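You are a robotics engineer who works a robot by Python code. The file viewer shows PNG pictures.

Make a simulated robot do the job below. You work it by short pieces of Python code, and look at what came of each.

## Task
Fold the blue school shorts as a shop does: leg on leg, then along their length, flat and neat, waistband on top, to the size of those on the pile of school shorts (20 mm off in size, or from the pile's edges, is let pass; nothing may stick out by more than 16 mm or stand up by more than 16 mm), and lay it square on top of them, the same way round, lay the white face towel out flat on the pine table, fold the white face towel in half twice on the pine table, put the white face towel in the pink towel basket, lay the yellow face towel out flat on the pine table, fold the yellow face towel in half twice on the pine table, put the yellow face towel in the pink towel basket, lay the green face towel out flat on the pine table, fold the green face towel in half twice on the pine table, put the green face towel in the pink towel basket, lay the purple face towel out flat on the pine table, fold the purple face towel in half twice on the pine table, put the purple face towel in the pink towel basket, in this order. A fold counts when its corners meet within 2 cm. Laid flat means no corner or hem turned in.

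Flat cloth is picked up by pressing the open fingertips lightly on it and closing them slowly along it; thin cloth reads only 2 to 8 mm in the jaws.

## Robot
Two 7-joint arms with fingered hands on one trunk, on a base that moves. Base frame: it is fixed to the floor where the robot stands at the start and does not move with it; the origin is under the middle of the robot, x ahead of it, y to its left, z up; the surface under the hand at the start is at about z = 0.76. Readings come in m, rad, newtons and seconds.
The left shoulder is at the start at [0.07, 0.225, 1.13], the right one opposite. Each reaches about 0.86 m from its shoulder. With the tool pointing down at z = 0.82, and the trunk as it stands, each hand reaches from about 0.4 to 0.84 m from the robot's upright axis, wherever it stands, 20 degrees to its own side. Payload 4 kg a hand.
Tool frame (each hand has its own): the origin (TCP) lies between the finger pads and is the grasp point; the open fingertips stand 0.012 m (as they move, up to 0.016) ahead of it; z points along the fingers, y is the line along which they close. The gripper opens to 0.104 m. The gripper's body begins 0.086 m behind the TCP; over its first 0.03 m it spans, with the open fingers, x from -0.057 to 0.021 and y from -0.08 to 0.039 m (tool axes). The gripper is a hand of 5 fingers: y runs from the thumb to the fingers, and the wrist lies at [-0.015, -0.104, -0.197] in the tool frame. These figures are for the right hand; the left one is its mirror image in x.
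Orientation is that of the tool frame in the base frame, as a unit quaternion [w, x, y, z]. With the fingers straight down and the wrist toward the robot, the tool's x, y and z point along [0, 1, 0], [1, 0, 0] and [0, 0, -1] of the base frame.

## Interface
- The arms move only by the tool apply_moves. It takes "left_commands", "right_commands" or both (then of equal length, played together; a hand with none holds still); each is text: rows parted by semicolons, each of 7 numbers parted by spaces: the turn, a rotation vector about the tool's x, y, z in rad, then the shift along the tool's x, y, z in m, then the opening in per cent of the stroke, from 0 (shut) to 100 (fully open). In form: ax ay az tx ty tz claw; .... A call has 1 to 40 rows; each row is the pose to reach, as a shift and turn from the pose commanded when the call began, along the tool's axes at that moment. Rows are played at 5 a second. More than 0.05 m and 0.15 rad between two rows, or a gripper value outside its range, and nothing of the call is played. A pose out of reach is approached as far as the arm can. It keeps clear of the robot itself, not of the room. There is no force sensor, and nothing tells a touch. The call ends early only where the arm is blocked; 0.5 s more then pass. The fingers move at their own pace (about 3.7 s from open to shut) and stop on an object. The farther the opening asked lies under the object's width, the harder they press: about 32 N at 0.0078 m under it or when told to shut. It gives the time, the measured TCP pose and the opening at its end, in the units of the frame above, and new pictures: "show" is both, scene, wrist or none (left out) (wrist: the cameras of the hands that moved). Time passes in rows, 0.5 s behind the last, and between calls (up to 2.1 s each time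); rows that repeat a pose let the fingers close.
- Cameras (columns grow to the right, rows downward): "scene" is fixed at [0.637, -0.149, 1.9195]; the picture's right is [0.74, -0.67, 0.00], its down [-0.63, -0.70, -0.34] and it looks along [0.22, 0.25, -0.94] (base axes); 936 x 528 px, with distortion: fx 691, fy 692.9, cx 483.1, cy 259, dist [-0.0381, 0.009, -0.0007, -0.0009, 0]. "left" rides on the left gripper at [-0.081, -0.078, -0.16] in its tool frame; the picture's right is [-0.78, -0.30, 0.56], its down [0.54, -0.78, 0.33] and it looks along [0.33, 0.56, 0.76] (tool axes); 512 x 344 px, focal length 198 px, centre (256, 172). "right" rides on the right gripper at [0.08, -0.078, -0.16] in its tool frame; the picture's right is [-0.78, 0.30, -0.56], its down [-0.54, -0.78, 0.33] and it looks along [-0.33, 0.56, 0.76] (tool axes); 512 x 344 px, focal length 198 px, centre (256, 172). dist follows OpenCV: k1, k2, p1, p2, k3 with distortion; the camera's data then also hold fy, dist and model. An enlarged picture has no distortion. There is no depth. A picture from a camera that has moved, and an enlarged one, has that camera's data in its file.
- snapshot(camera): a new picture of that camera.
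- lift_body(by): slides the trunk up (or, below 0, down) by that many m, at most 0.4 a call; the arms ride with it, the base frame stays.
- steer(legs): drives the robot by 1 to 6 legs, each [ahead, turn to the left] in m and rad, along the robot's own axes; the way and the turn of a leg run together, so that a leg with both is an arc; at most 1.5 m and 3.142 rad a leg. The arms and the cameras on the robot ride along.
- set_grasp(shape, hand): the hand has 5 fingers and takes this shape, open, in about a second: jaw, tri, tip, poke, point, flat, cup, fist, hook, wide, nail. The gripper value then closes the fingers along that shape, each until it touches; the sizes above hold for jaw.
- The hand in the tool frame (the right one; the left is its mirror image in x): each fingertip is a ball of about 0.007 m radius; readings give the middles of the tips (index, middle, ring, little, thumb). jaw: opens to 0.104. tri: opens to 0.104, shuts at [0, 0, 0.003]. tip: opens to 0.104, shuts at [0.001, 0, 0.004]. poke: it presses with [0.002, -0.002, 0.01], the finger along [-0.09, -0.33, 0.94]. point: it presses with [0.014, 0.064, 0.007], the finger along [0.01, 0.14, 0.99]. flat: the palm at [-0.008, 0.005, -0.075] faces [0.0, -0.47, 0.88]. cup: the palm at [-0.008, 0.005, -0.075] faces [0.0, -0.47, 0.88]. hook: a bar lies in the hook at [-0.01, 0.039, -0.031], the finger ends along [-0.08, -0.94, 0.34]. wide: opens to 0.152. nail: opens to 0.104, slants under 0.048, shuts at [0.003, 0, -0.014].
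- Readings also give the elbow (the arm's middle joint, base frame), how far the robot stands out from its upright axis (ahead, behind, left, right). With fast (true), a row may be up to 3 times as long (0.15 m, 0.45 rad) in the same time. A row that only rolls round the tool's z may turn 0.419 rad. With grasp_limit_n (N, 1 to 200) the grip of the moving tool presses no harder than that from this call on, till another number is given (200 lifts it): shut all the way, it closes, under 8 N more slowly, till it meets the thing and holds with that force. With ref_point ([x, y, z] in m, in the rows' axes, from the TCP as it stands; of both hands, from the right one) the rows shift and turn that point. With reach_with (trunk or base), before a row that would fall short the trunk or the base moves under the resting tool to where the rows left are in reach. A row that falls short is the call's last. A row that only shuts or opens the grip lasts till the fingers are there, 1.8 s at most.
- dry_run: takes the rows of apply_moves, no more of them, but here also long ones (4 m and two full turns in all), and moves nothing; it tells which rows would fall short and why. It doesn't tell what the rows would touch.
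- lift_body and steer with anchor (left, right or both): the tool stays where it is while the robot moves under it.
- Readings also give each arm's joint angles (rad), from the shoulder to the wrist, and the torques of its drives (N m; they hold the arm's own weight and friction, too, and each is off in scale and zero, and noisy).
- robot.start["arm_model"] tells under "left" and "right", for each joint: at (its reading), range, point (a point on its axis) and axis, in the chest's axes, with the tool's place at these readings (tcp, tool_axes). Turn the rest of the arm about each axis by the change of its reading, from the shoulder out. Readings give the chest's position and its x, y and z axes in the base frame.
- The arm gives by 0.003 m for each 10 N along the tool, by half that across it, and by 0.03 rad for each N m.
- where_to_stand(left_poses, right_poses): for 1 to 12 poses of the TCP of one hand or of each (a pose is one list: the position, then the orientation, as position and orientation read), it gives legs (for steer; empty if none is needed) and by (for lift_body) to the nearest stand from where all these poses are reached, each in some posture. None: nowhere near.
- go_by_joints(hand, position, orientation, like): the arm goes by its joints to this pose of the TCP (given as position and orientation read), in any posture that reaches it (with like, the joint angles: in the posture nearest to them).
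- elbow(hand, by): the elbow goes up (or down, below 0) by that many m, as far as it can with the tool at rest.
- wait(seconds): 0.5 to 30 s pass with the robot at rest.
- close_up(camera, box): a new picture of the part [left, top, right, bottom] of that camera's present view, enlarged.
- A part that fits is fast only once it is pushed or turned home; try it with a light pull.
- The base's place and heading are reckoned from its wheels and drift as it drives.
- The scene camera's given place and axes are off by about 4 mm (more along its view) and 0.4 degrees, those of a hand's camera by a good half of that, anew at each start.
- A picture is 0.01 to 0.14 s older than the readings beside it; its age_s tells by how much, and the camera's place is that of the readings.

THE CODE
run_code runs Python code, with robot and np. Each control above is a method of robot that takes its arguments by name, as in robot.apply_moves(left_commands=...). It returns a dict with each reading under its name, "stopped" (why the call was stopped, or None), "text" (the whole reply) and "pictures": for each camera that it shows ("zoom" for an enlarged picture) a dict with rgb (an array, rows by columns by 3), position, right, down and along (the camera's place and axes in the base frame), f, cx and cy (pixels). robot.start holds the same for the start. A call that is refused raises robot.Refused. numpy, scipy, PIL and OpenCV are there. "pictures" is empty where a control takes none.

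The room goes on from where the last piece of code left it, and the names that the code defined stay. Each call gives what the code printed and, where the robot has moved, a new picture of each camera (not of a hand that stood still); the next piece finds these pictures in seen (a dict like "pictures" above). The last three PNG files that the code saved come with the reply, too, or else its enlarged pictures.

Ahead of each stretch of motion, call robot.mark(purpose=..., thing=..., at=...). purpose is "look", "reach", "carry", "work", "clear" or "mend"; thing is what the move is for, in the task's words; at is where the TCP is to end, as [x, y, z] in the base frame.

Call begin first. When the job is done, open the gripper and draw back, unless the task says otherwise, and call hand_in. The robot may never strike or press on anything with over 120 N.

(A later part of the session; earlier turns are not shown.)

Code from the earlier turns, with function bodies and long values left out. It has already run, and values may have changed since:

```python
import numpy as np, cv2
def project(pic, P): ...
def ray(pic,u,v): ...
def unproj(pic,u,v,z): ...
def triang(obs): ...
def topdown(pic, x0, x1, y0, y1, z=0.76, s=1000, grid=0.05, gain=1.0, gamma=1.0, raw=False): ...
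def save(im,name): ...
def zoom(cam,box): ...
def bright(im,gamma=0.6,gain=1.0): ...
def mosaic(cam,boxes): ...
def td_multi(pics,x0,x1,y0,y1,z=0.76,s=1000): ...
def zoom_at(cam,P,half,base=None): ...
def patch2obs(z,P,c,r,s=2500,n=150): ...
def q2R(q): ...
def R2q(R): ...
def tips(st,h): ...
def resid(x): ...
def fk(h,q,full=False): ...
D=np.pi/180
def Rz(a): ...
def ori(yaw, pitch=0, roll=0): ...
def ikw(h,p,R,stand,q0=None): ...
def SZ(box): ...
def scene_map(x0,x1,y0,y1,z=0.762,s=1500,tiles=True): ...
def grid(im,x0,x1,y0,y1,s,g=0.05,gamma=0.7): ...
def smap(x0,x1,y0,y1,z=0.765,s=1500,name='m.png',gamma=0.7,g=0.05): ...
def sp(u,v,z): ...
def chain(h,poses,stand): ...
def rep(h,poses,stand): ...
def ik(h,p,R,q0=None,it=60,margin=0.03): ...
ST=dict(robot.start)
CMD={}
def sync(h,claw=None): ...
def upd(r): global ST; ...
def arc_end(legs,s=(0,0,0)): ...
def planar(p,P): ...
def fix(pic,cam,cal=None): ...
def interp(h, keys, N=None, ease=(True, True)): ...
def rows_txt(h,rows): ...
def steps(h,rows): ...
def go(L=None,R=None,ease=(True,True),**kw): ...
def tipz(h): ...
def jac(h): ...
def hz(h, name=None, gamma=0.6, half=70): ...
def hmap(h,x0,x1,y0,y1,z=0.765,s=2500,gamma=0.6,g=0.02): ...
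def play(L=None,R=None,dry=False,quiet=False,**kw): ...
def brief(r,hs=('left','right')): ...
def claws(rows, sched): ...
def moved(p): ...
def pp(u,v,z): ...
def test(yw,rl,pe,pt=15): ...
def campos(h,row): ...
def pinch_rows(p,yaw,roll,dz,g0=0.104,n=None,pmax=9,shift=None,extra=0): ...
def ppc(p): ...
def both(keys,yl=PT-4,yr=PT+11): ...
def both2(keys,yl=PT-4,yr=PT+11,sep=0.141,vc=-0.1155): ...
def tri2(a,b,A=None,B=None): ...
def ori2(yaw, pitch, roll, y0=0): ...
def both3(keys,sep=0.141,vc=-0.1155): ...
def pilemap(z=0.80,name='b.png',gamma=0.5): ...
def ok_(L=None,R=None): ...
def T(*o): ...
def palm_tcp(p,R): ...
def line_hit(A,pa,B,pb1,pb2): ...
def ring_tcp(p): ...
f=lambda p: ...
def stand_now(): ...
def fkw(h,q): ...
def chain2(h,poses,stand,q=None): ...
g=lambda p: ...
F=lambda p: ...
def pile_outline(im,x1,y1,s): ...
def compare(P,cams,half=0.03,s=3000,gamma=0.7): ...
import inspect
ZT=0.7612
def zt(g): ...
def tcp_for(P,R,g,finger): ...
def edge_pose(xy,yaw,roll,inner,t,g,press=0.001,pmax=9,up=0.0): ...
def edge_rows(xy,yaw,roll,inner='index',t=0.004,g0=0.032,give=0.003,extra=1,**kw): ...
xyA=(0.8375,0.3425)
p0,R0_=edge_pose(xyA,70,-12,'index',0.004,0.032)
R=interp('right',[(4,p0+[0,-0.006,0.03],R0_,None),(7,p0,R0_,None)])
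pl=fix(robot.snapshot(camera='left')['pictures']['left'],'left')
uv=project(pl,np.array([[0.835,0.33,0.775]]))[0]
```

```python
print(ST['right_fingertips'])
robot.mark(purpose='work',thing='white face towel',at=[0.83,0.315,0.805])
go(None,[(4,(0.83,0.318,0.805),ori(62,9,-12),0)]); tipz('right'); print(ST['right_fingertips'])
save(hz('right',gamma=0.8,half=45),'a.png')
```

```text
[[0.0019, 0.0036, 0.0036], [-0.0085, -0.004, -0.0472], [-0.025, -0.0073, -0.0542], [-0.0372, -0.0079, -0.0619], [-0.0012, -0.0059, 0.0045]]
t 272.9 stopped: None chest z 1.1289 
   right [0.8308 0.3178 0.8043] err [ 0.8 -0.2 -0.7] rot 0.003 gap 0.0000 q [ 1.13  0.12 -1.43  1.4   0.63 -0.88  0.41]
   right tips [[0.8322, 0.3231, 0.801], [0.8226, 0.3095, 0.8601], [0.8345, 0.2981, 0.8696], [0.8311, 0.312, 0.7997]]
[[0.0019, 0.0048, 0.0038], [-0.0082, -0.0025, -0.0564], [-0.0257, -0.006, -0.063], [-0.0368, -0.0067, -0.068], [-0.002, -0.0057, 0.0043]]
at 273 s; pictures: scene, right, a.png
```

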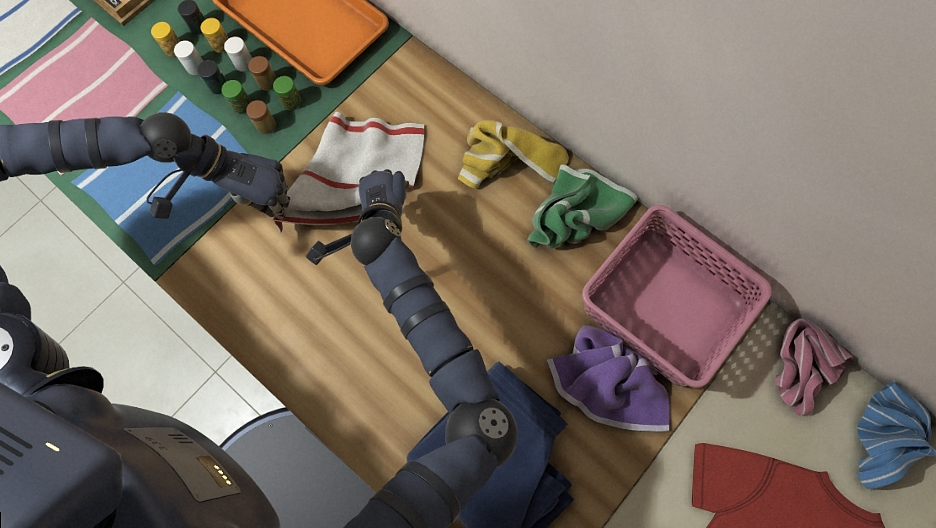

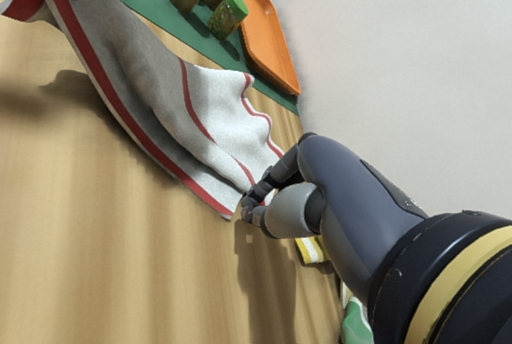

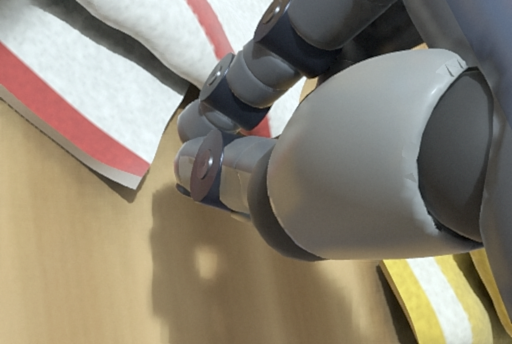

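```python
save(hmap('right',0.79,0.89,0.27,0.39,0.765,7000,1.0,0.01),'a.png')
pr=fix(robot.snapshot(camera='right')['pictures']['right'],'right')
uv=project(pr,np.array([[0.83,0.33,0.765]]))[0]
save(bright(zoom('right',[uv[0]-35,uv[1]-24,uv[0]+35,uv[1]+24])['rgb'],0.9),'b.png')
print(ST['left_fingertips'])
```

```text
[[-0.0008, 0.006, 0.0047], [0.0082, -0.0025, -0.059], [0.0249, -0.0048, -0.0659], [0.0369, -0.0059, -0.0714], [-0.0002, -0.0096, 0.004]]
at 273 s; pictures: a.png, b.png
```

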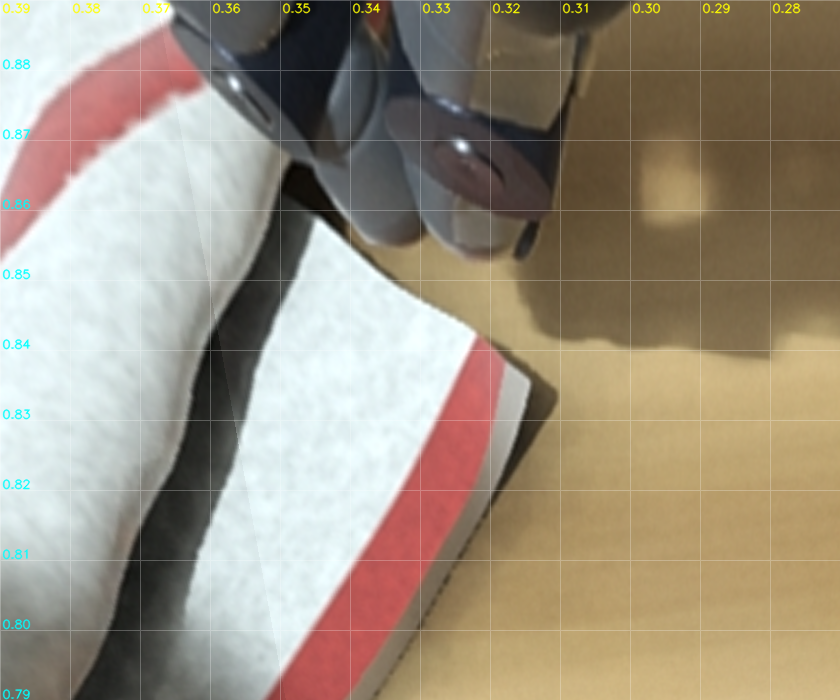

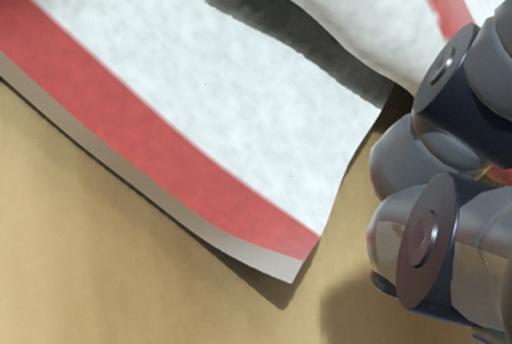

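```python
ZT=0.7618
xyA=(0.8235,0.3505)
p0,R0_=edge_pose(xyA,108,-10,'index',0.0017,0.038); print(p0)
robot.mark(purpose='mend',thing='white face towel',at=p0.round(3).tolist())
R=claws(interp('right',[(7,p0+[0.003,-0.012,0.022],ori(105,1,-10),None),(9,p0+[0.002,-0.007,0.004],R0_,None),(11,p0,R0_,None)]),{0:38})
play(None,R); tipz('right'); print(ST['right_fingertips'])
save(hz('right',gamma=0.8,half=45),'a.png')
```

```text
[0.8315 0.3242 0.7724]
t 275.9 stopped: None chest z 1.1296 
   right [0.8316 0.3236 0.7732] err [ 0.1 -0.6  0.8] rot 0.004 gap 0.0401 q [ 1.2  -0.03 -1.44  0.88  1.65 -0.91 -1.06]
   right tips [[0.8236, 0.3489, 0.7716], [0.8318, 0.3197, 0.8227], [0.8482, 0.3207, 0.8308], [0.8409, 0.2973, 0.77]]
[[0.0002, 0.0265, 0.0019], [-0.0077, -0.0033, -0.0489], [-0.0248, -0.0073, -0.0542], [-0.037, -0.0085, -0.0616], [-0.0002, -0.0279, 0.003]]
at 276 s; pictures: scene, right, a.png
```

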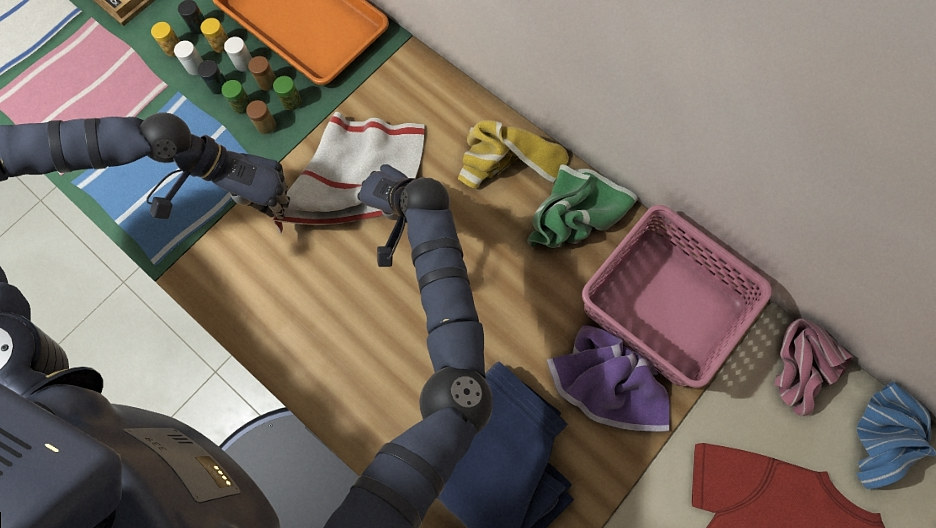

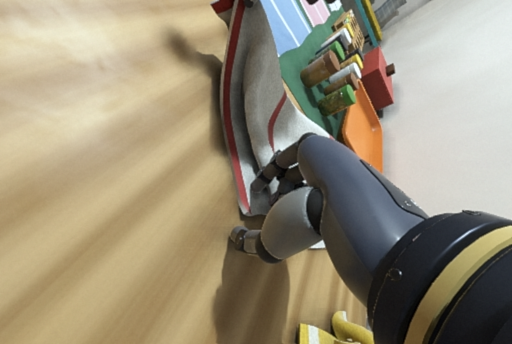

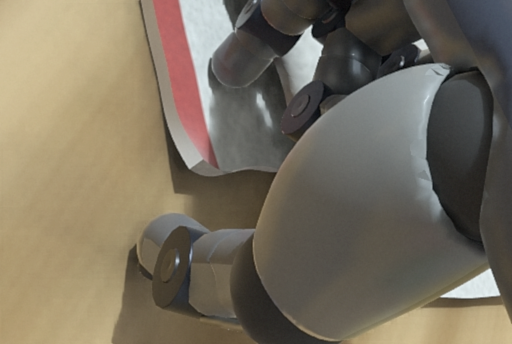

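```python
play(None,edge_rows(xyA,108,-10,t=0.002,g0=0.039,give=-0.001,up=0.0003)); tipz('right'); print(ST['right_fingertips'],ST['right_finger_gap'])
save(hz('right',gamma=0.8,half=35),'a.png')
```

```text
t 278.0 stopped: None chest z 1.1296 
   right [0.8257 0.3415 0.7743] err [ 0.1 -0.4  0.3] rot 0.003 gap 0.0000 q [ 1.22 -0.06 -1.48  0.84  1.74 -0.87 -1.1 ]
   right tips [[0.8242, 0.3424, 0.771], [0.8268, 0.3355, 0.8235], [0.8433, 0.3364, 0.8315], [0.8293, 0.3347, 0.7705]]
[[0.0017, 0.0011, 0.0031], [-0.0077, -0.0033, -0.0489], [-0.0248, -0.0073, -0.0542], [-0.037, -0.0085, -0.0616], [-0.0007, -0.0078, 0.0035]] 0.0
at 278 s; pictures: scene, right, a.png
```

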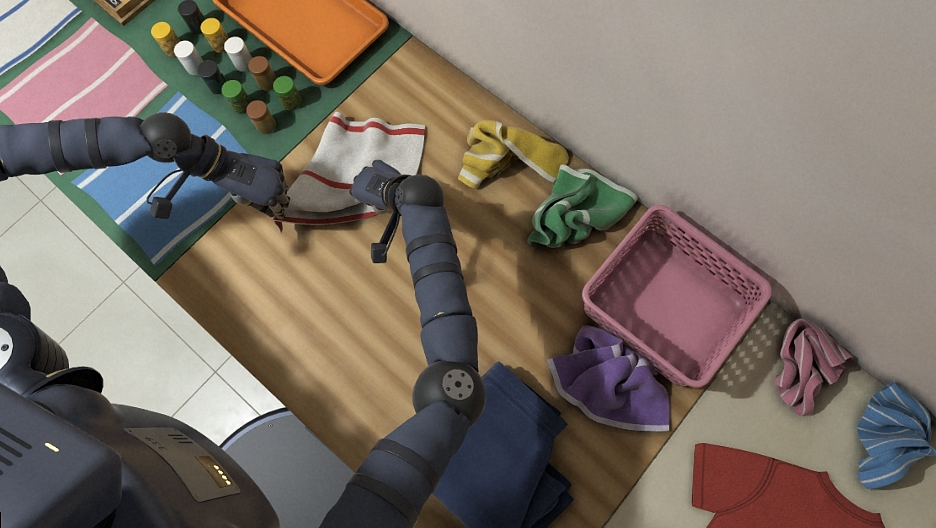

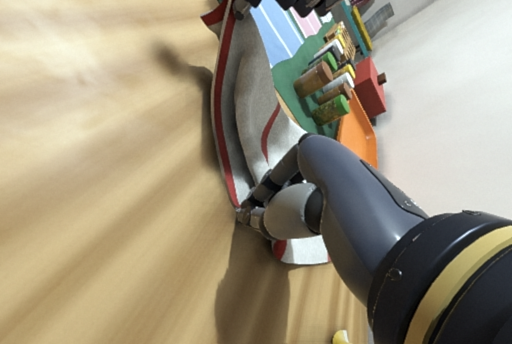

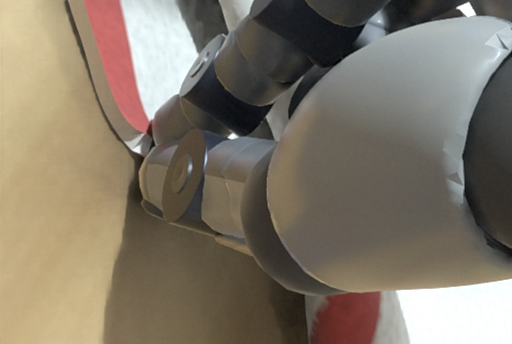

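```python
pl=fix(robot.snapshot(camera='left')['pictures']['left'],'left')
uv=project(pl,np.array([[0.826,0.34,0.775]]))[0]; print(uv)
save(bright(zoom('left',[uv[0]-40,uv[1]-27,uv[0]+40,uv[1]+27])['rgb'],0.7),'b.png')
zs=zoom('scene',[310,150,466,238]); save(bright(zs['rgb'],0.7),'c.png')
save(hmap('right',0.78,0.88,0.29,0.41,0.765,7000,0.8,0.01),'a.png')
```

```text
[225.0229 162.1081]
at 278 s; pictures: b.png, c.png, a.png
```

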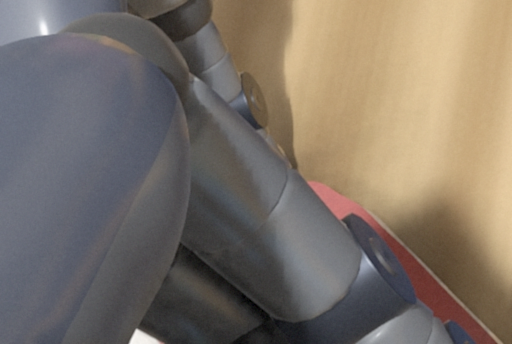

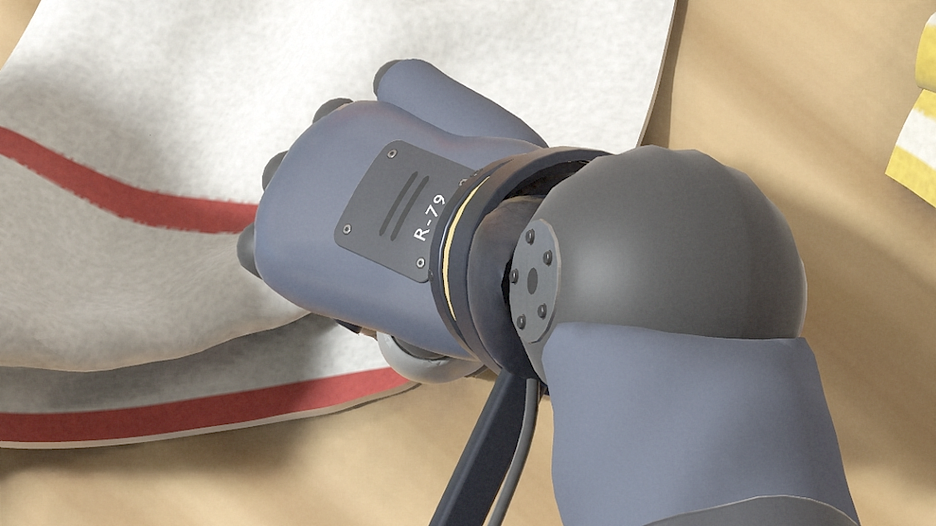

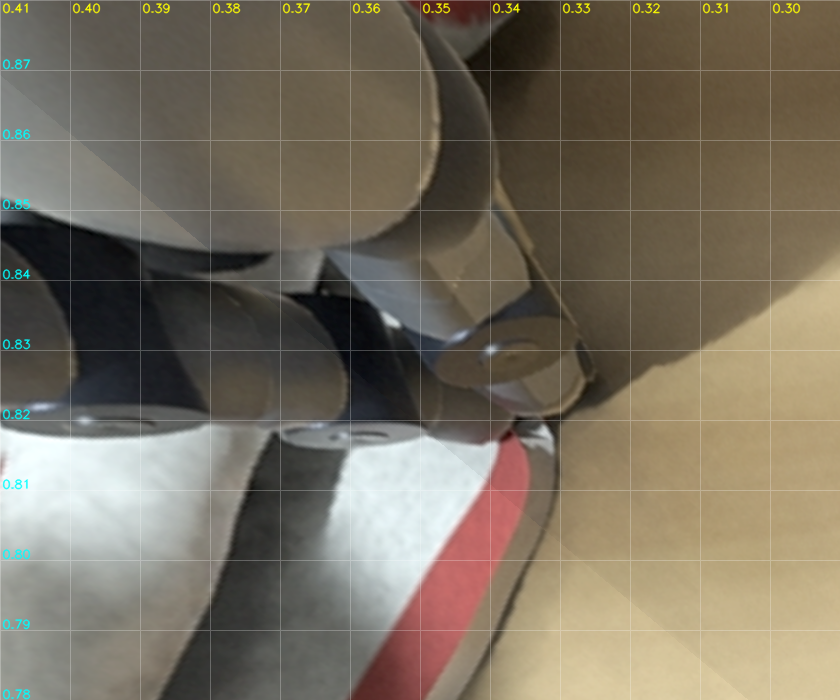

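```python
robot.mark(purpose='work',thing='white face towel',at=[0.824,0.338,0.80])
go(None,[(4,(0.824,0.338,0.80),ori(104,6,-10),0)]); tipz('right'); print(ST['right_fingertips'])
save(hz('right',gamma=0.8,half=45),'a.png')
```

```text
t 279.3 stopped: None chest z 1.1296 
   right [0.8245 0.3378 0.7997] err [ 0.5 -0.2 -0.3] rot 0.001 gap 0.0000 q [ 1.24  0.01 -1.47  0.98  1.71 -0.83 -0.97]
   right tips [[0.8225, 0.3376, 0.7961], [0.825, 0.3278, 0.8571], [0.8395, 0.3284, 0.8671], [0.8307, 0.3323, 0.795]]
[[0.0026, 0.0, 0.0032], [-0.008, -0.0039, -0.0576], [-0.0238, -0.006, -0.0652], [-0.0368, -0.0049, -0.0701], [-0.0038, -0.0074, 0.0047]]
at 280 s; pictures: scene, right, a.png
```

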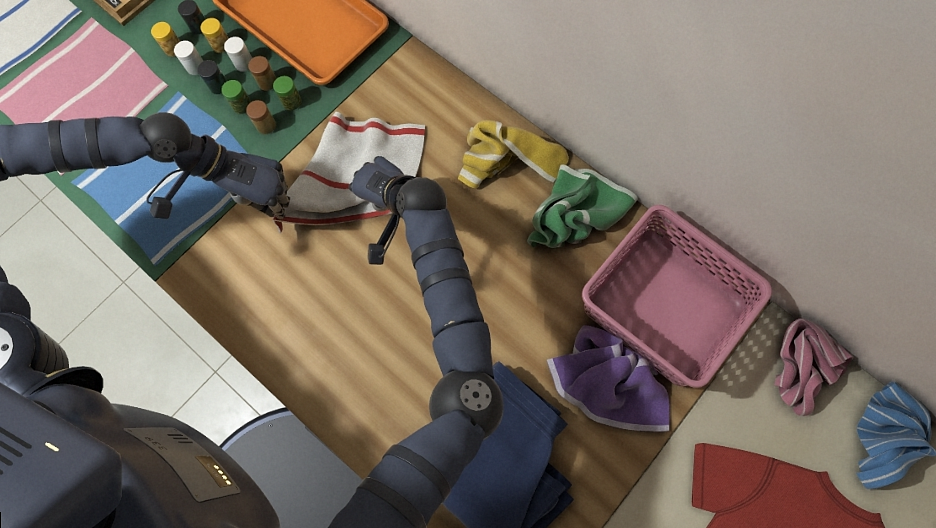

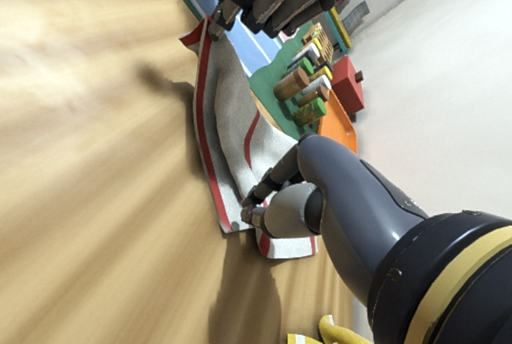

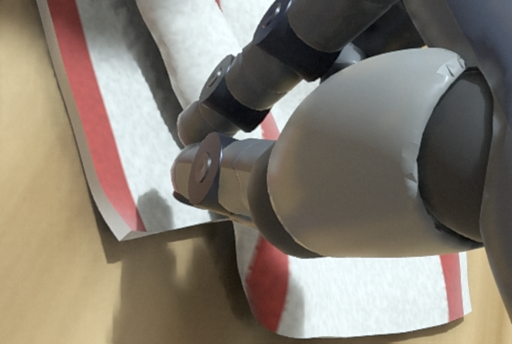

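```python
save(hmap('right',0.77,0.88,0.28,0.41,0.765,6500,0.9,0.01),'a.png')
xyA=(0.808,0.358)
for yaw,roll in [(135,-10),(135,-18),(135,-26),(128,-12),(128,-20)]:
    p0,R0_=edge_pose(xyA,yaw,roll,'index',0.002,0.05)
    R=claws(interp('right',[(7,p0+[0.0,-0.004,0.02],R0_,None),(11,p0,R0_,None)]),{0:50})+edge_rows(xyA,yaw,roll,t=0.002,g0=0.052)
    print(yaw,roll,ok_(None,R))
```

```text
135 -10 right hand would fall short: row 8.. (row 8: the arm would meet the robot's body; short by 0.005 m and 0.017 rad; the last pose is in reach with the t
135 -18 ok
135 -26 ok
128 -12 ok
128 -20 ok
at 281 s; pictures: scene, a.png
```

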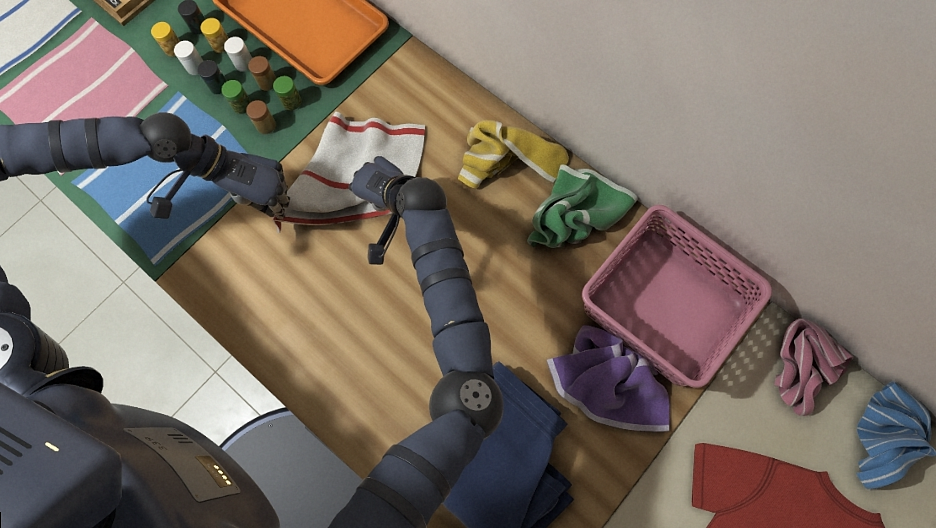

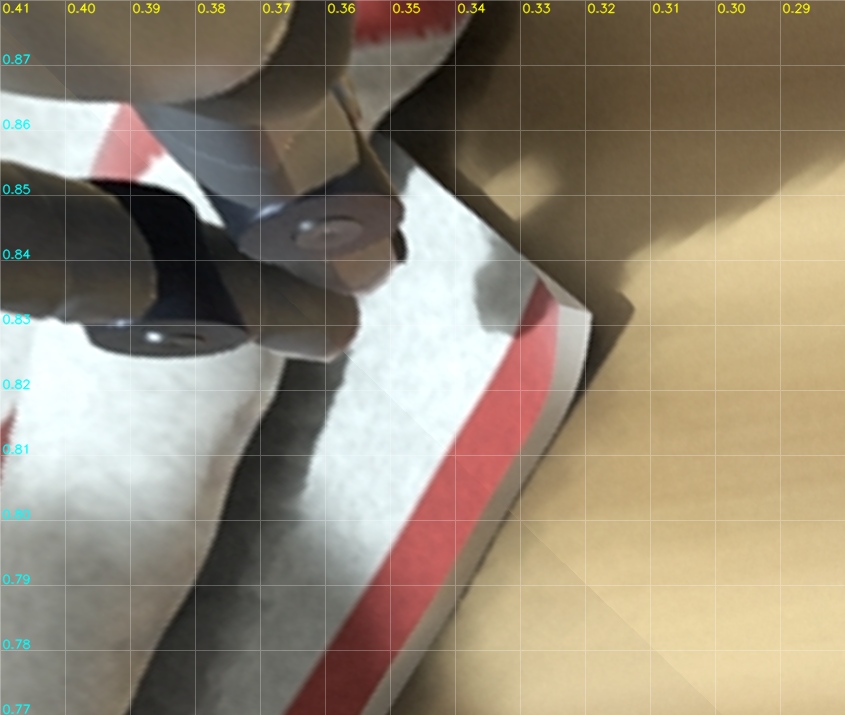

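```python
xyA=(0.805,0.358); yaw,roll=134,-18
p0,R0_=edge_pose(xyA,yaw,roll,'index',0.002,0.048); print(p0)
robot.mark(purpose='mend',thing='white face towel',at=p0.round(3).tolist())
R=claws(interp('right',[(6,p0+[0.0,-0.003,0.022],R0_,None),(10,p0,R0_,None)]),{0:46})
play(None,R); tipz('right'); print(ST['right_fingertips'])
save(hz('right',gamma=0.8,half=50),'a.png')
```

```text
[0.827  0.334  0.7722]
t 283.9 stopped: None chest z 1.1291 
   right [0.8271 0.3344 0.7728] err [0.1 0.4 0.6] rot 0.005 gap 0.0477 q [ 1.23 -0.14 -1.44  0.64  1.92 -1.09 -1.74]
   right tips [[0.8065, 0.3578, 0.7703], [0.8254, 0.3276, 0.8199], [0.8375, 0.3335, 0.8336], [0.8495, 0.3122, 0.7696]]
[[-0.0005, 0.0311, 0.0034], [-0.0087, -0.0029, -0.0467], [-0.0251, -0.0068, -0.0559], [-0.036, -0.0081, -0.0623], [0.0002, -0.0316, 0.0027]]
at 284 s; pictures: scene, right, a.png
```

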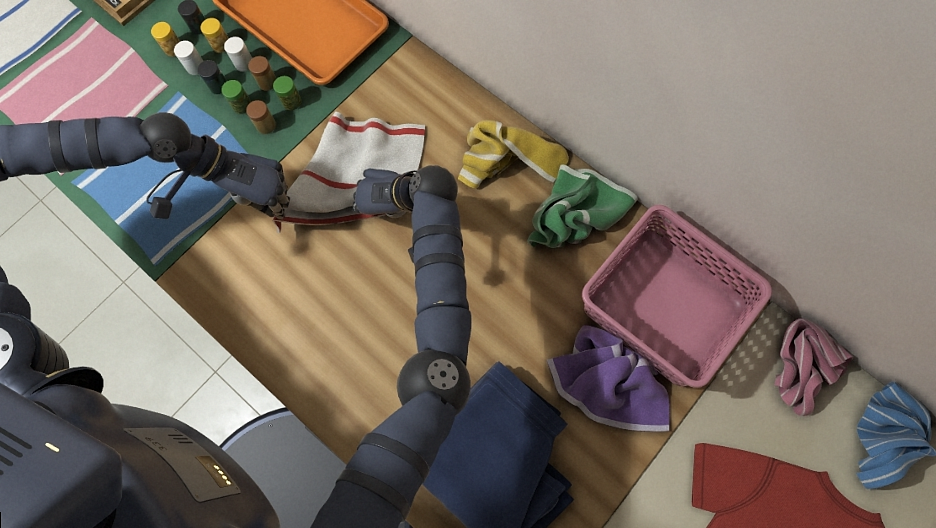

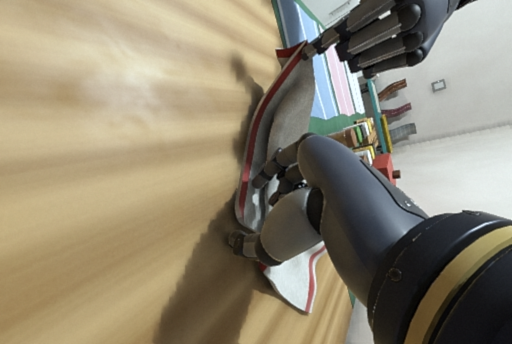

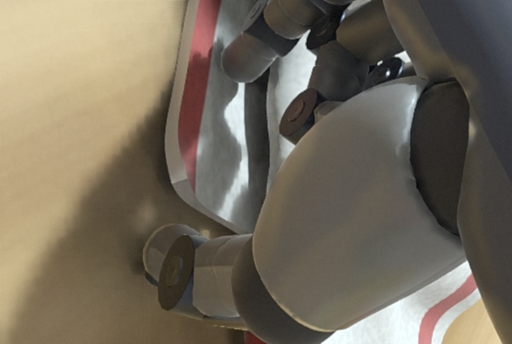

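```python
pp_,RR_=edge_pose(xyA,yaw,roll,'index',0.0014,0.048,up=-0.0012)
R=[(pp_,RR_,46)]*2+edge_rows(xyA,yaw,roll,t=0.0014,g0=0.048,give=-0.001,up=-0.0012)
R=[(p+[0,0,0.001*(i>=len(R)-3)],Rm,c) for i,(p,Rm,c) in enumerate(R)]
play(None,R); tipz('right'); print(ST['right_fingertips'],ST['right_finger_gap'])
save(hz('right',gamma=0.8,half=35),'a.png')
```

```text
t 286.7 stopped: None chest z 1.129 
   right [0.8104 0.3519 0.7746] err [0.3 1.  1.6] rot 0.005 gap 0.0000 q [ 1.22 -0.15 -1.45  0.69  1.89 -1.05 -1.68]
   right tips [[0.8051, 0.3527, 0.7685], [0.808, 0.3449, 0.8252], [0.8203, 0.3509, 0.8373], [0.8189, 0.3427, 0.7705]]
[[0.005, 0.0042, 0.0049], [-0.0095, -0.0024, -0.0502], [-0.0257, -0.0065, -0.0577], [-0.036, -0.0071, -0.0629], [0.0015, -0.0126, 0.0036]] 0.0
at 287 s; pictures: scene, right, a.png
```

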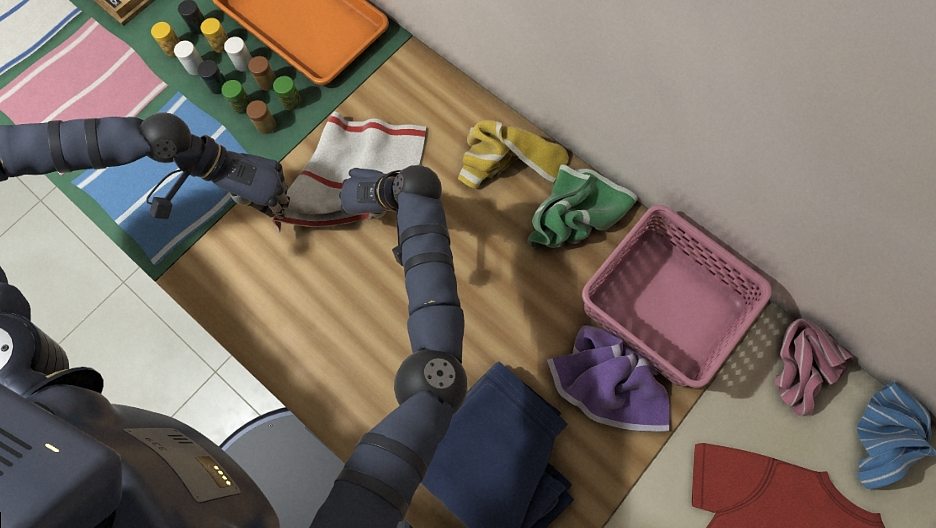

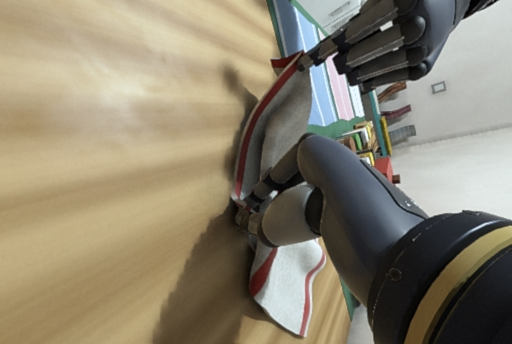

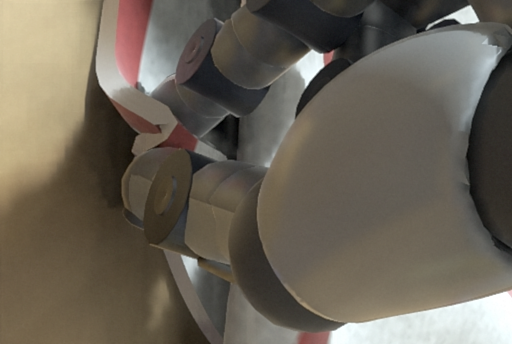

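```python
def hold2(c,z,a,w,yl,yr,rl,rr,pit=0):
    # two pinches a hem apart: centre c, hem direction a (right->left, deg), width w
    d=np.array([np.cos(a*D),np.sin(a*D),0]); c=np.array([c[0],c[1],z])
    return (c+d*w/2,ori(yl,pit,rl)),(c-d*w/2,ori(yr,pit,rr))
def keys2(K):
    return [(k[0],*hold2(*k[1:])[0],None) for k in K],[(k[0],*hold2(*k[1:])[1],None) for k in K]
K=[(5,(0.745,0.375),0.86,145,0.166,-55,125,8,-18),(11,(0.79,0.315),0.96,120,0.170,-62,100,15,-20),(16,(0.84,0.28),1.03,101,0.172,-70,84,20,-22),(20,(0.885,0.27),1.045,97,0.172,-72,82,22,-22)]
kl,kr=keys2(K); L=interp('left',kl); R=interp('right',kr)
print(ok_(L,R)); print(steps('left',L),steps('right',R))
print([round(np.linalg.norm(a[0]-b[0]),3) for a,b in zip(L,R)])
K2=K+[(24,(0.84,0.265),1.00,97,0.172,-72,82,22,-22),(36,(0.655,0.245),0.775,97,0.172,-72,82,12,-14)]
kl,kr=keys2(K2); print(ok_(interp('left',kl),interp('right',kr)))
```

```text
ok
(np.float64(0.02568599046765234), 0.043699766052417405) (np.float64(0.024206387823711387), 0.08293415009372886)
[np.float64(0.165), np.float64(0.163), np.float64(0.162), np.float64(0.163), np.float64(0.166), np.float64(0.169), np.float64(0.169), np.float64(0.169), np.float64(0.169), np.float64(0.169), np.float64(0.17), np.float64(0.17), np.float64(0.171), np.float64(0.171), np.float64(0.172), np.float64(0.172), np.float64(0.172), np.float64(0.172), np.float64(0.172), np.float64(0.172)]
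ok
at 290 s; pictures: scene
```

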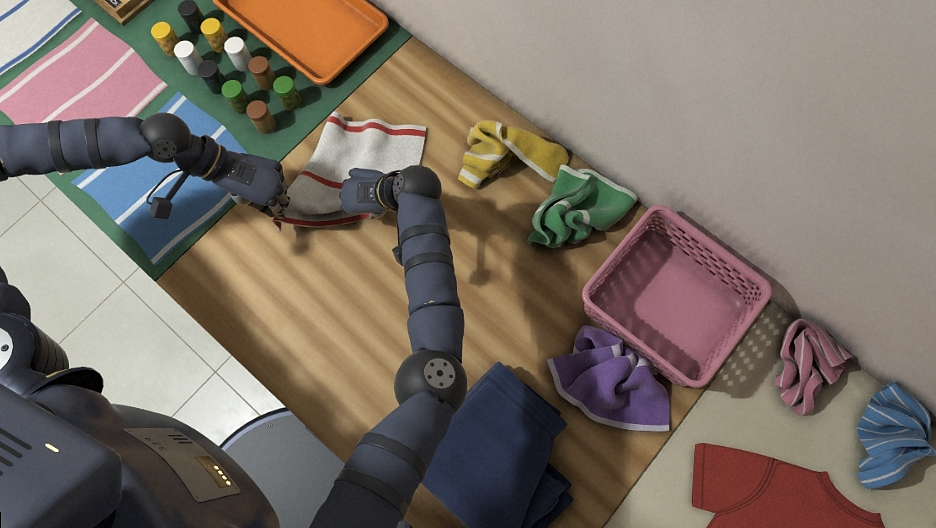

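```python
robot.mark(purpose='work',thing='white face towel',at=[0.885,0.27,1.045])
play(L,R); print(ST['left_fingertips'][0],ST['left_fingertips'][4],ST['right_fingertips'][0],ST['right_fingertips'][4])
zs=zoom('scene',[340,70,560,230]); save(bright(zs['rgb'],0.8),'c.png')
save(bright(zoom('left',[120,60,420,262])['rgb'],0.8),'a.png'); save(bright(zoom('right',[92,60,392,262])['rgb'],0.8),'b.png')
```

```text
t 295.2 stopped: None chest z 1.1285 
   left [0.8747 0.3553 1.0446] err [ 0.2 -0.1 -0.4] rot 0.005 gap 0.0000 q [ 1.76  0.79 -1.54  1.49  1.87 -1.04 -0.86]
   right [0.8962 0.1847 1.0444] err [ 0.7  0.1 -0.6] rot 0.004 gap 0.0000 q [ 1.77  0.43 -1.54  1.48  1.55 -0.99 -0.3 ]
[-0.0008, 0.006, 0.0047] [-0.0011, -0.0094, 0.0037] [0.0018, 0.0043, 0.0035] [-0.002, -0.0115, 0.0036]
at 297 s; pictures: scene, right, left, c.png, a.png, b.png
```

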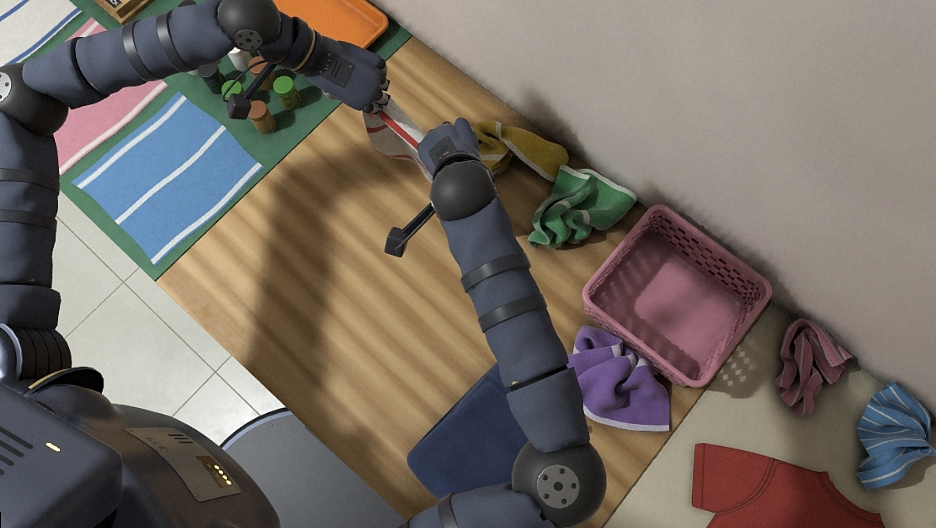

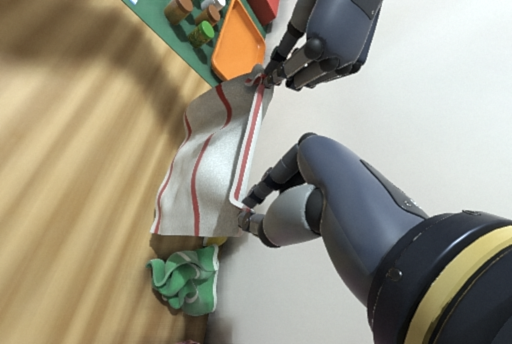

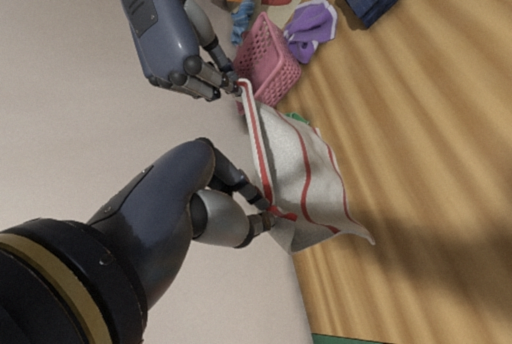

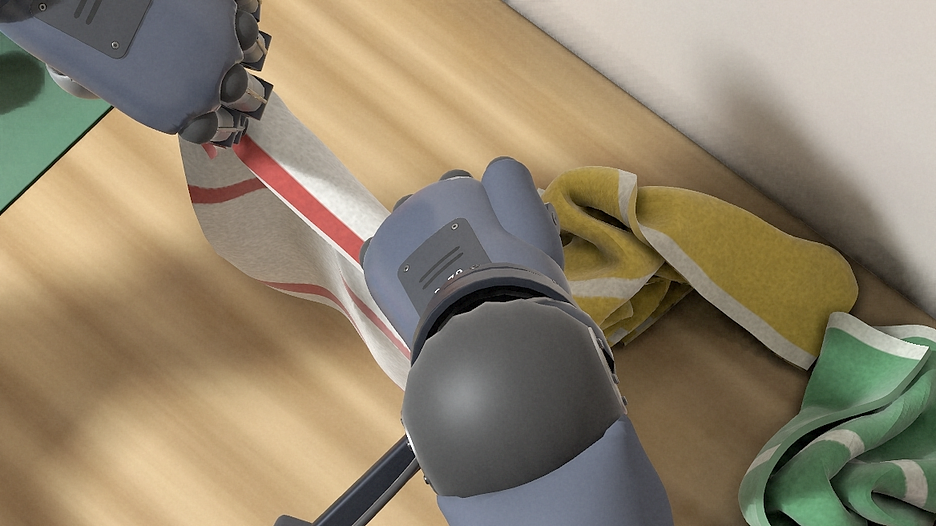

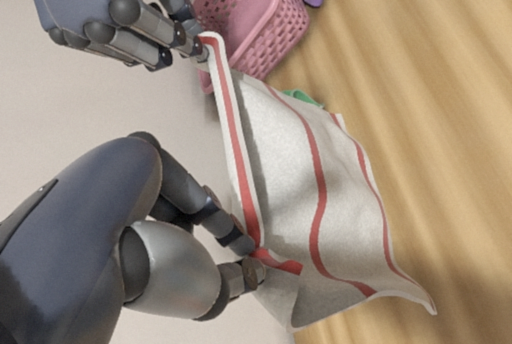

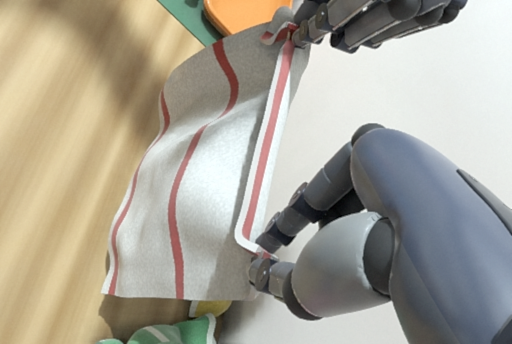

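```python
za=fix(zoom('left',[120,60,420,262]),'left'); zb=fix(zoom('right',[92,60,392,262]),'right')
print('bottom right',T((za,340,113),(zb,102,292)))
print('bottom left',T((za,437,314),(zb,165,85)))
print('stripe left end',T((za,374,293),(zb,218,42)))
print('stripe right end',T((za,266,85),(zb,180,298)))
print('B',T((za,303,266),(zb,263,37)))
za2=zoom('left',[240,185,330,260]); save(bright(za2['rgb'],0.7),'a.png')
zb2=zoom('right',[215,50,305,110]); save(bright(zb2['rgb'],0.8),'b.png')
zb2=zoom('right',[205,180,295,245]); save(bright(zb2['rgb'],0.8),'c.png')
```

```text
bottom right [0.936  0.1579 0.8015] pile-frame [0.3771 0.1518 0.8015] res 0.0001
bottom left [0.8901 0.4113 0.8066] pile-frame [0.3512 0.408  0.8066] res 0.0003
stripe left end [0.8629 0.3855 0.9426] pile-frame [0.322  0.3845 0.9426] res 0.0006
stripe right end [0.9328 0.1605 0.933 ] pile-frame [0.3741 0.1546 0.933 ] res 0.0015
B [0.8679 0.3647 1.0017] pile-frame [0.3254 0.3633 1.0017] res 0.0012
at 298 s; pictures: a.png, b.png, c.png
```

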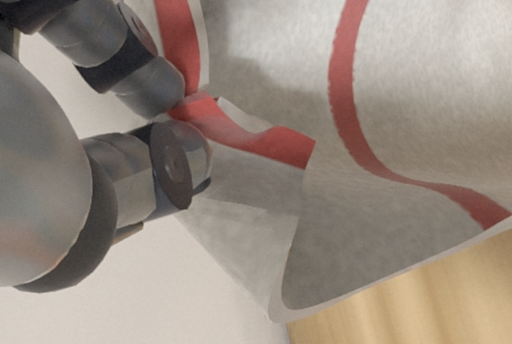

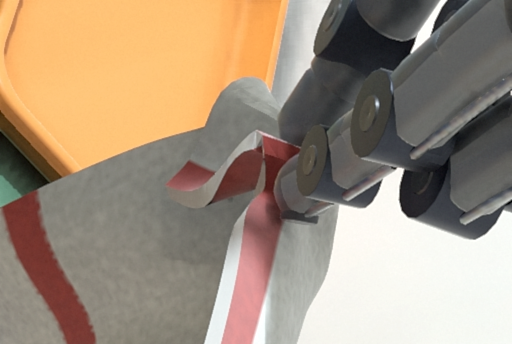

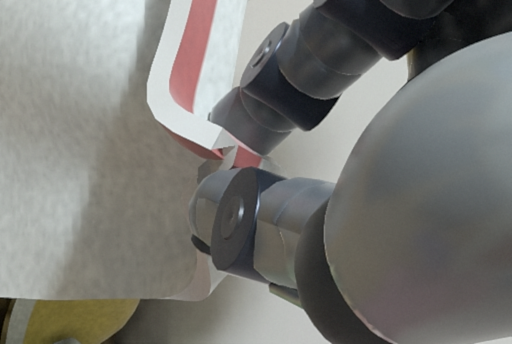

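```python
def hold2(c,z,a,w,yl,yr,rl,rr,pl=0,pr=0):
    d=np.array([np.cos(a*D),np.sin(a*D),0]); c=np.array([c[0],c[1],z])
    return (c+d*w/2,ori(yl,pl,rl)),(c-d*w/2,ori(yr,pr,rr))
K=[(4,(0.908,0.268),1.008,97,0.172,-72,82,22,-22),(8,(0.855,0.262),0.984,97,0.172,-72,82,22,-22,-5,0),(12,(0.795,0.255),0.938,97,0.171,-74,82,19,-20,-14,0),(17,(0.715,0.245),0.865,97,0.169,-76,82,14,-16,-28,0),(21,(0.66,0.238),0.82,97,0.167,-77,82,10,-12,-36,0)]
K2=K+[(26,(0.638,0.23),0.777,97,0.162,-77,82,6,-8,-36,-5)]
kl,kr=keys2(K2); print(ok_(interp('left',kl),interp('right',kr)))
```

```text
ok
at 298 s; pictures: scene
```

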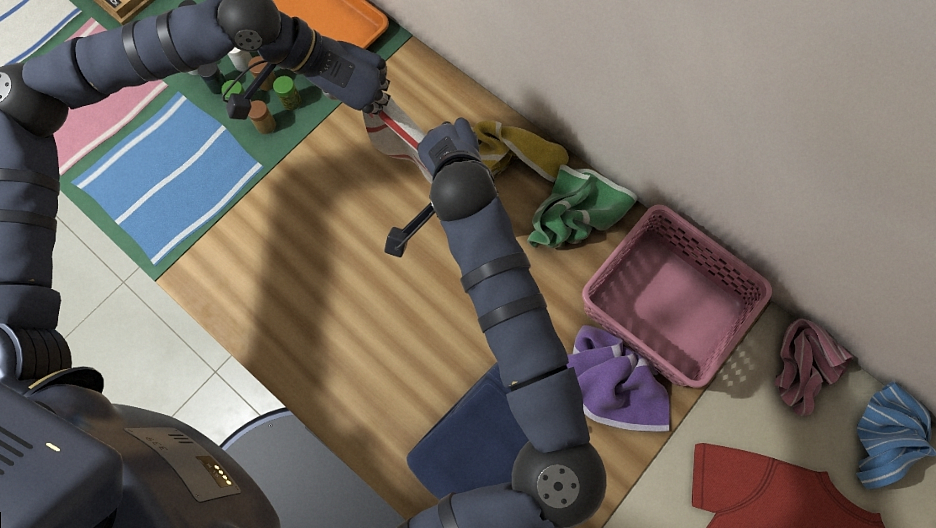

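```python
robot.mark(purpose='work',thing='white face towel',at=[0.66,0.238,0.82])
kl,kr=keys2(K); go(kl,kr)
zs=zoom('scene',[270,110,520,310]); save(bright(zs['rgb'],0.8),'c.png')
save(bright(zoom('left',[200,140,350,260])['rgb'],0.7),'a.png'); save(bright(zoom('right',[150,40,350,260])['rgb'],0.8),'b.png')
```

```text
t 302.3 stopped: None chest z 1.1291 
   left [0.6495 0.3206 0.8198] err [-0.3 -0.3 -0.2] rot 0.005 gap 0.0000 q [ 1.62  0.71 -1.95  2.16  1.23 -1.25  0.02]
   right [0.6706 0.1553 0.8198] err [ 0.4  0.2 -0.2] rot 0.005 gap 0.0000 q [ 1.37  0.6  -1.77  2.2   0.76 -0.92  0.5 ]
at 303 s; pictures: scene, right, left, c.png, a.png, b.png
```

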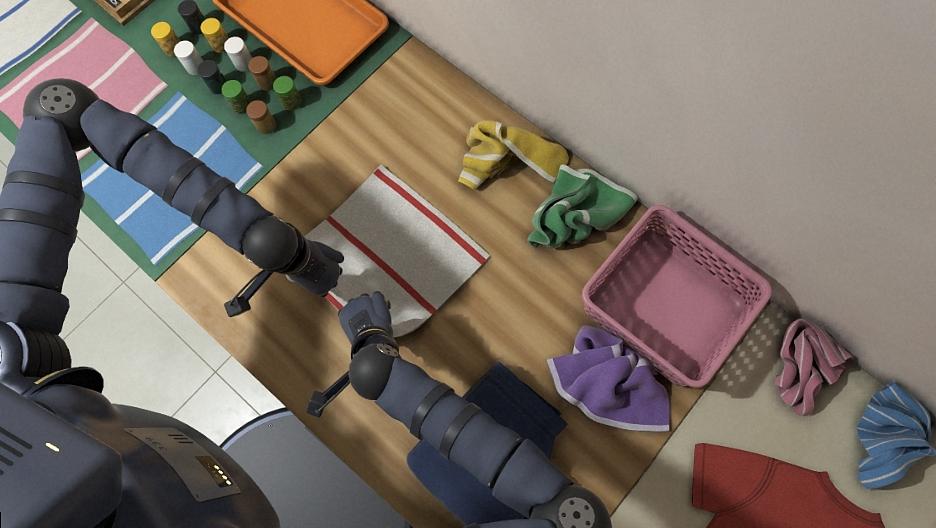

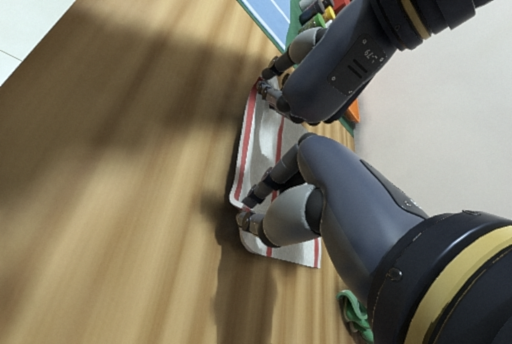

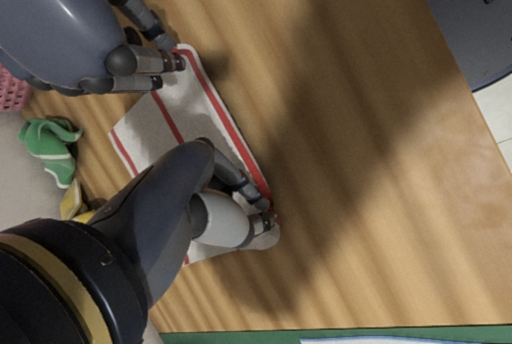

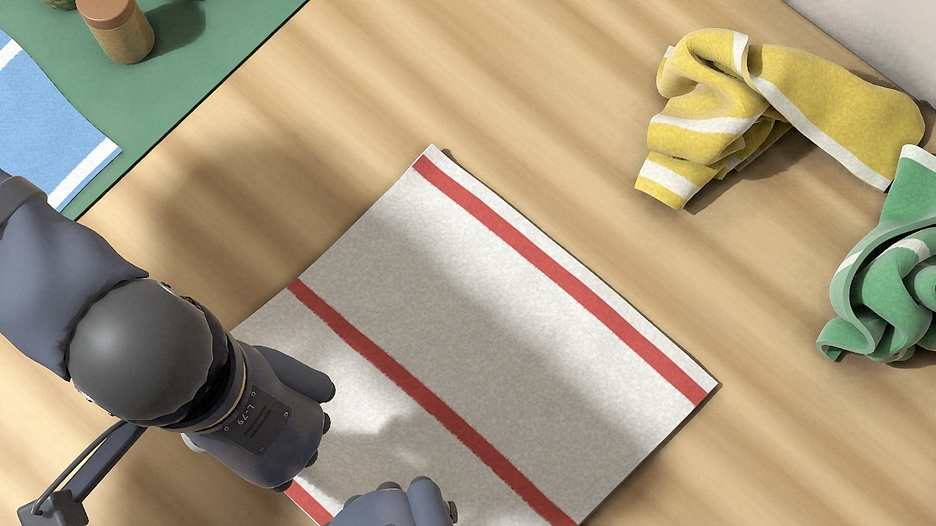

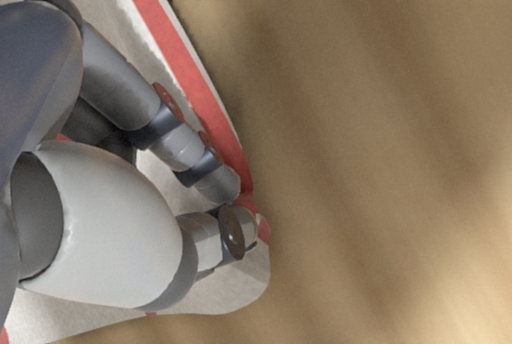

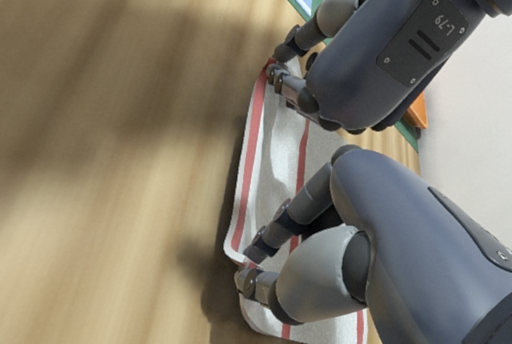

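```python
za=zoom('left',[240,190,310,260]); save(bright(za['rgb'],0.55),'a.png'); za=fix(za,'left')
zb=zoom('right',[225,55,300,110]); save(bright(zb['rgb'],0.6),'b.png'); zb=fix(zb,'right')
print(campos('left',CMD['left']),campos('right',CMD['right']))
for P in [(0.645,0.33,0.78),(0.645,0.35,0.785),(0.645,0.31,0.785),(0.645,0.32,0.815),(0.68,0.365,0.78)]:
    print(P,project(za,np.array([P]))[0].round(),project(zb,np.array([P]))[0].round())
```

```text
[0.5494 0.2659 0.9786] [0.5489 0.0934 0.9599]
(0.645, 0.33, 0.78) [289.  49.] [159. 229.]
(0.645, 0.35, 0.785) [316. 136.] [192. 163.]
(0.645, 0.31, 0.785) [248. -22.] [154. 276.]
(0.645, 0.32, 0.815) [218.  75.] [260. 178.]
(0.68, 0.365, 0.78) [218. 205.] [283. 235.]
at 303 s; pictures: a.png, b.png
```

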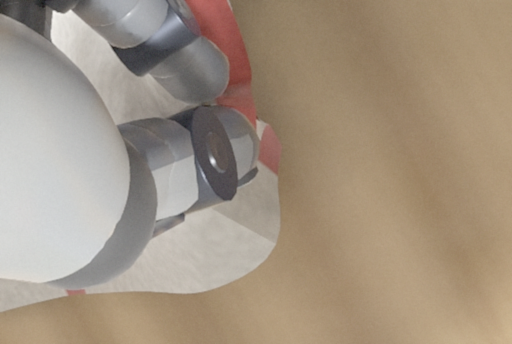

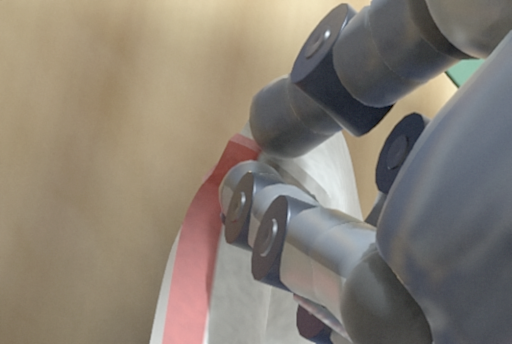

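```python
zs=fix(zoom('scene',[270,110,520,310]),'scene')
for n,(u,v) in dict(FL=(433,144),FR=(718,383),SL=(290,284),SR=(578,524)).items(): print(n,unproj(zs,u,v,0.765).round(4))
K=[(3,(0.648,0.228),0.795,100,0.165,-75,84,8,-10,-36,-2),(7,(0.638,0.212),0.7755,103,0.162,-73,86,6,-8,-34,-5)]
kl,kr=keys2(K); print(ok_(interp('left',kl),interp('right',kr)))
for h,k in (('left',kl[-1]),('right',kr[-1])):
    print(h,(k[1]+np.array(ST[h+'_fingertips'])@k[2].T).round(4))
```

```text
FL [0.8794 0.4094 0.765 ]
FR [0.9087 0.1419 0.765 ]
SL [0.7388 0.3924 0.765 ]
SR [0.7747 0.1308 0.765 ]
ok
left [[0.6204 0.2887 0.7682]
 [0.6316 0.2622 0.8264]
 [0.6473 0.265  0.8351]
 [0.6589 0.2662 0.8415]
 [0.6154 0.302  0.778 ]]
right [[0.6553 0.1371 0.7714]
 [0.6572 0.1362 0.836 ]
 [0.6716 0.1326 0.8446]
 [0.6834 0.132  0.8504]
 [0.6572 0.1206 0.7739]]
at 303 s; pictures: scene, 765_zoom.png
```

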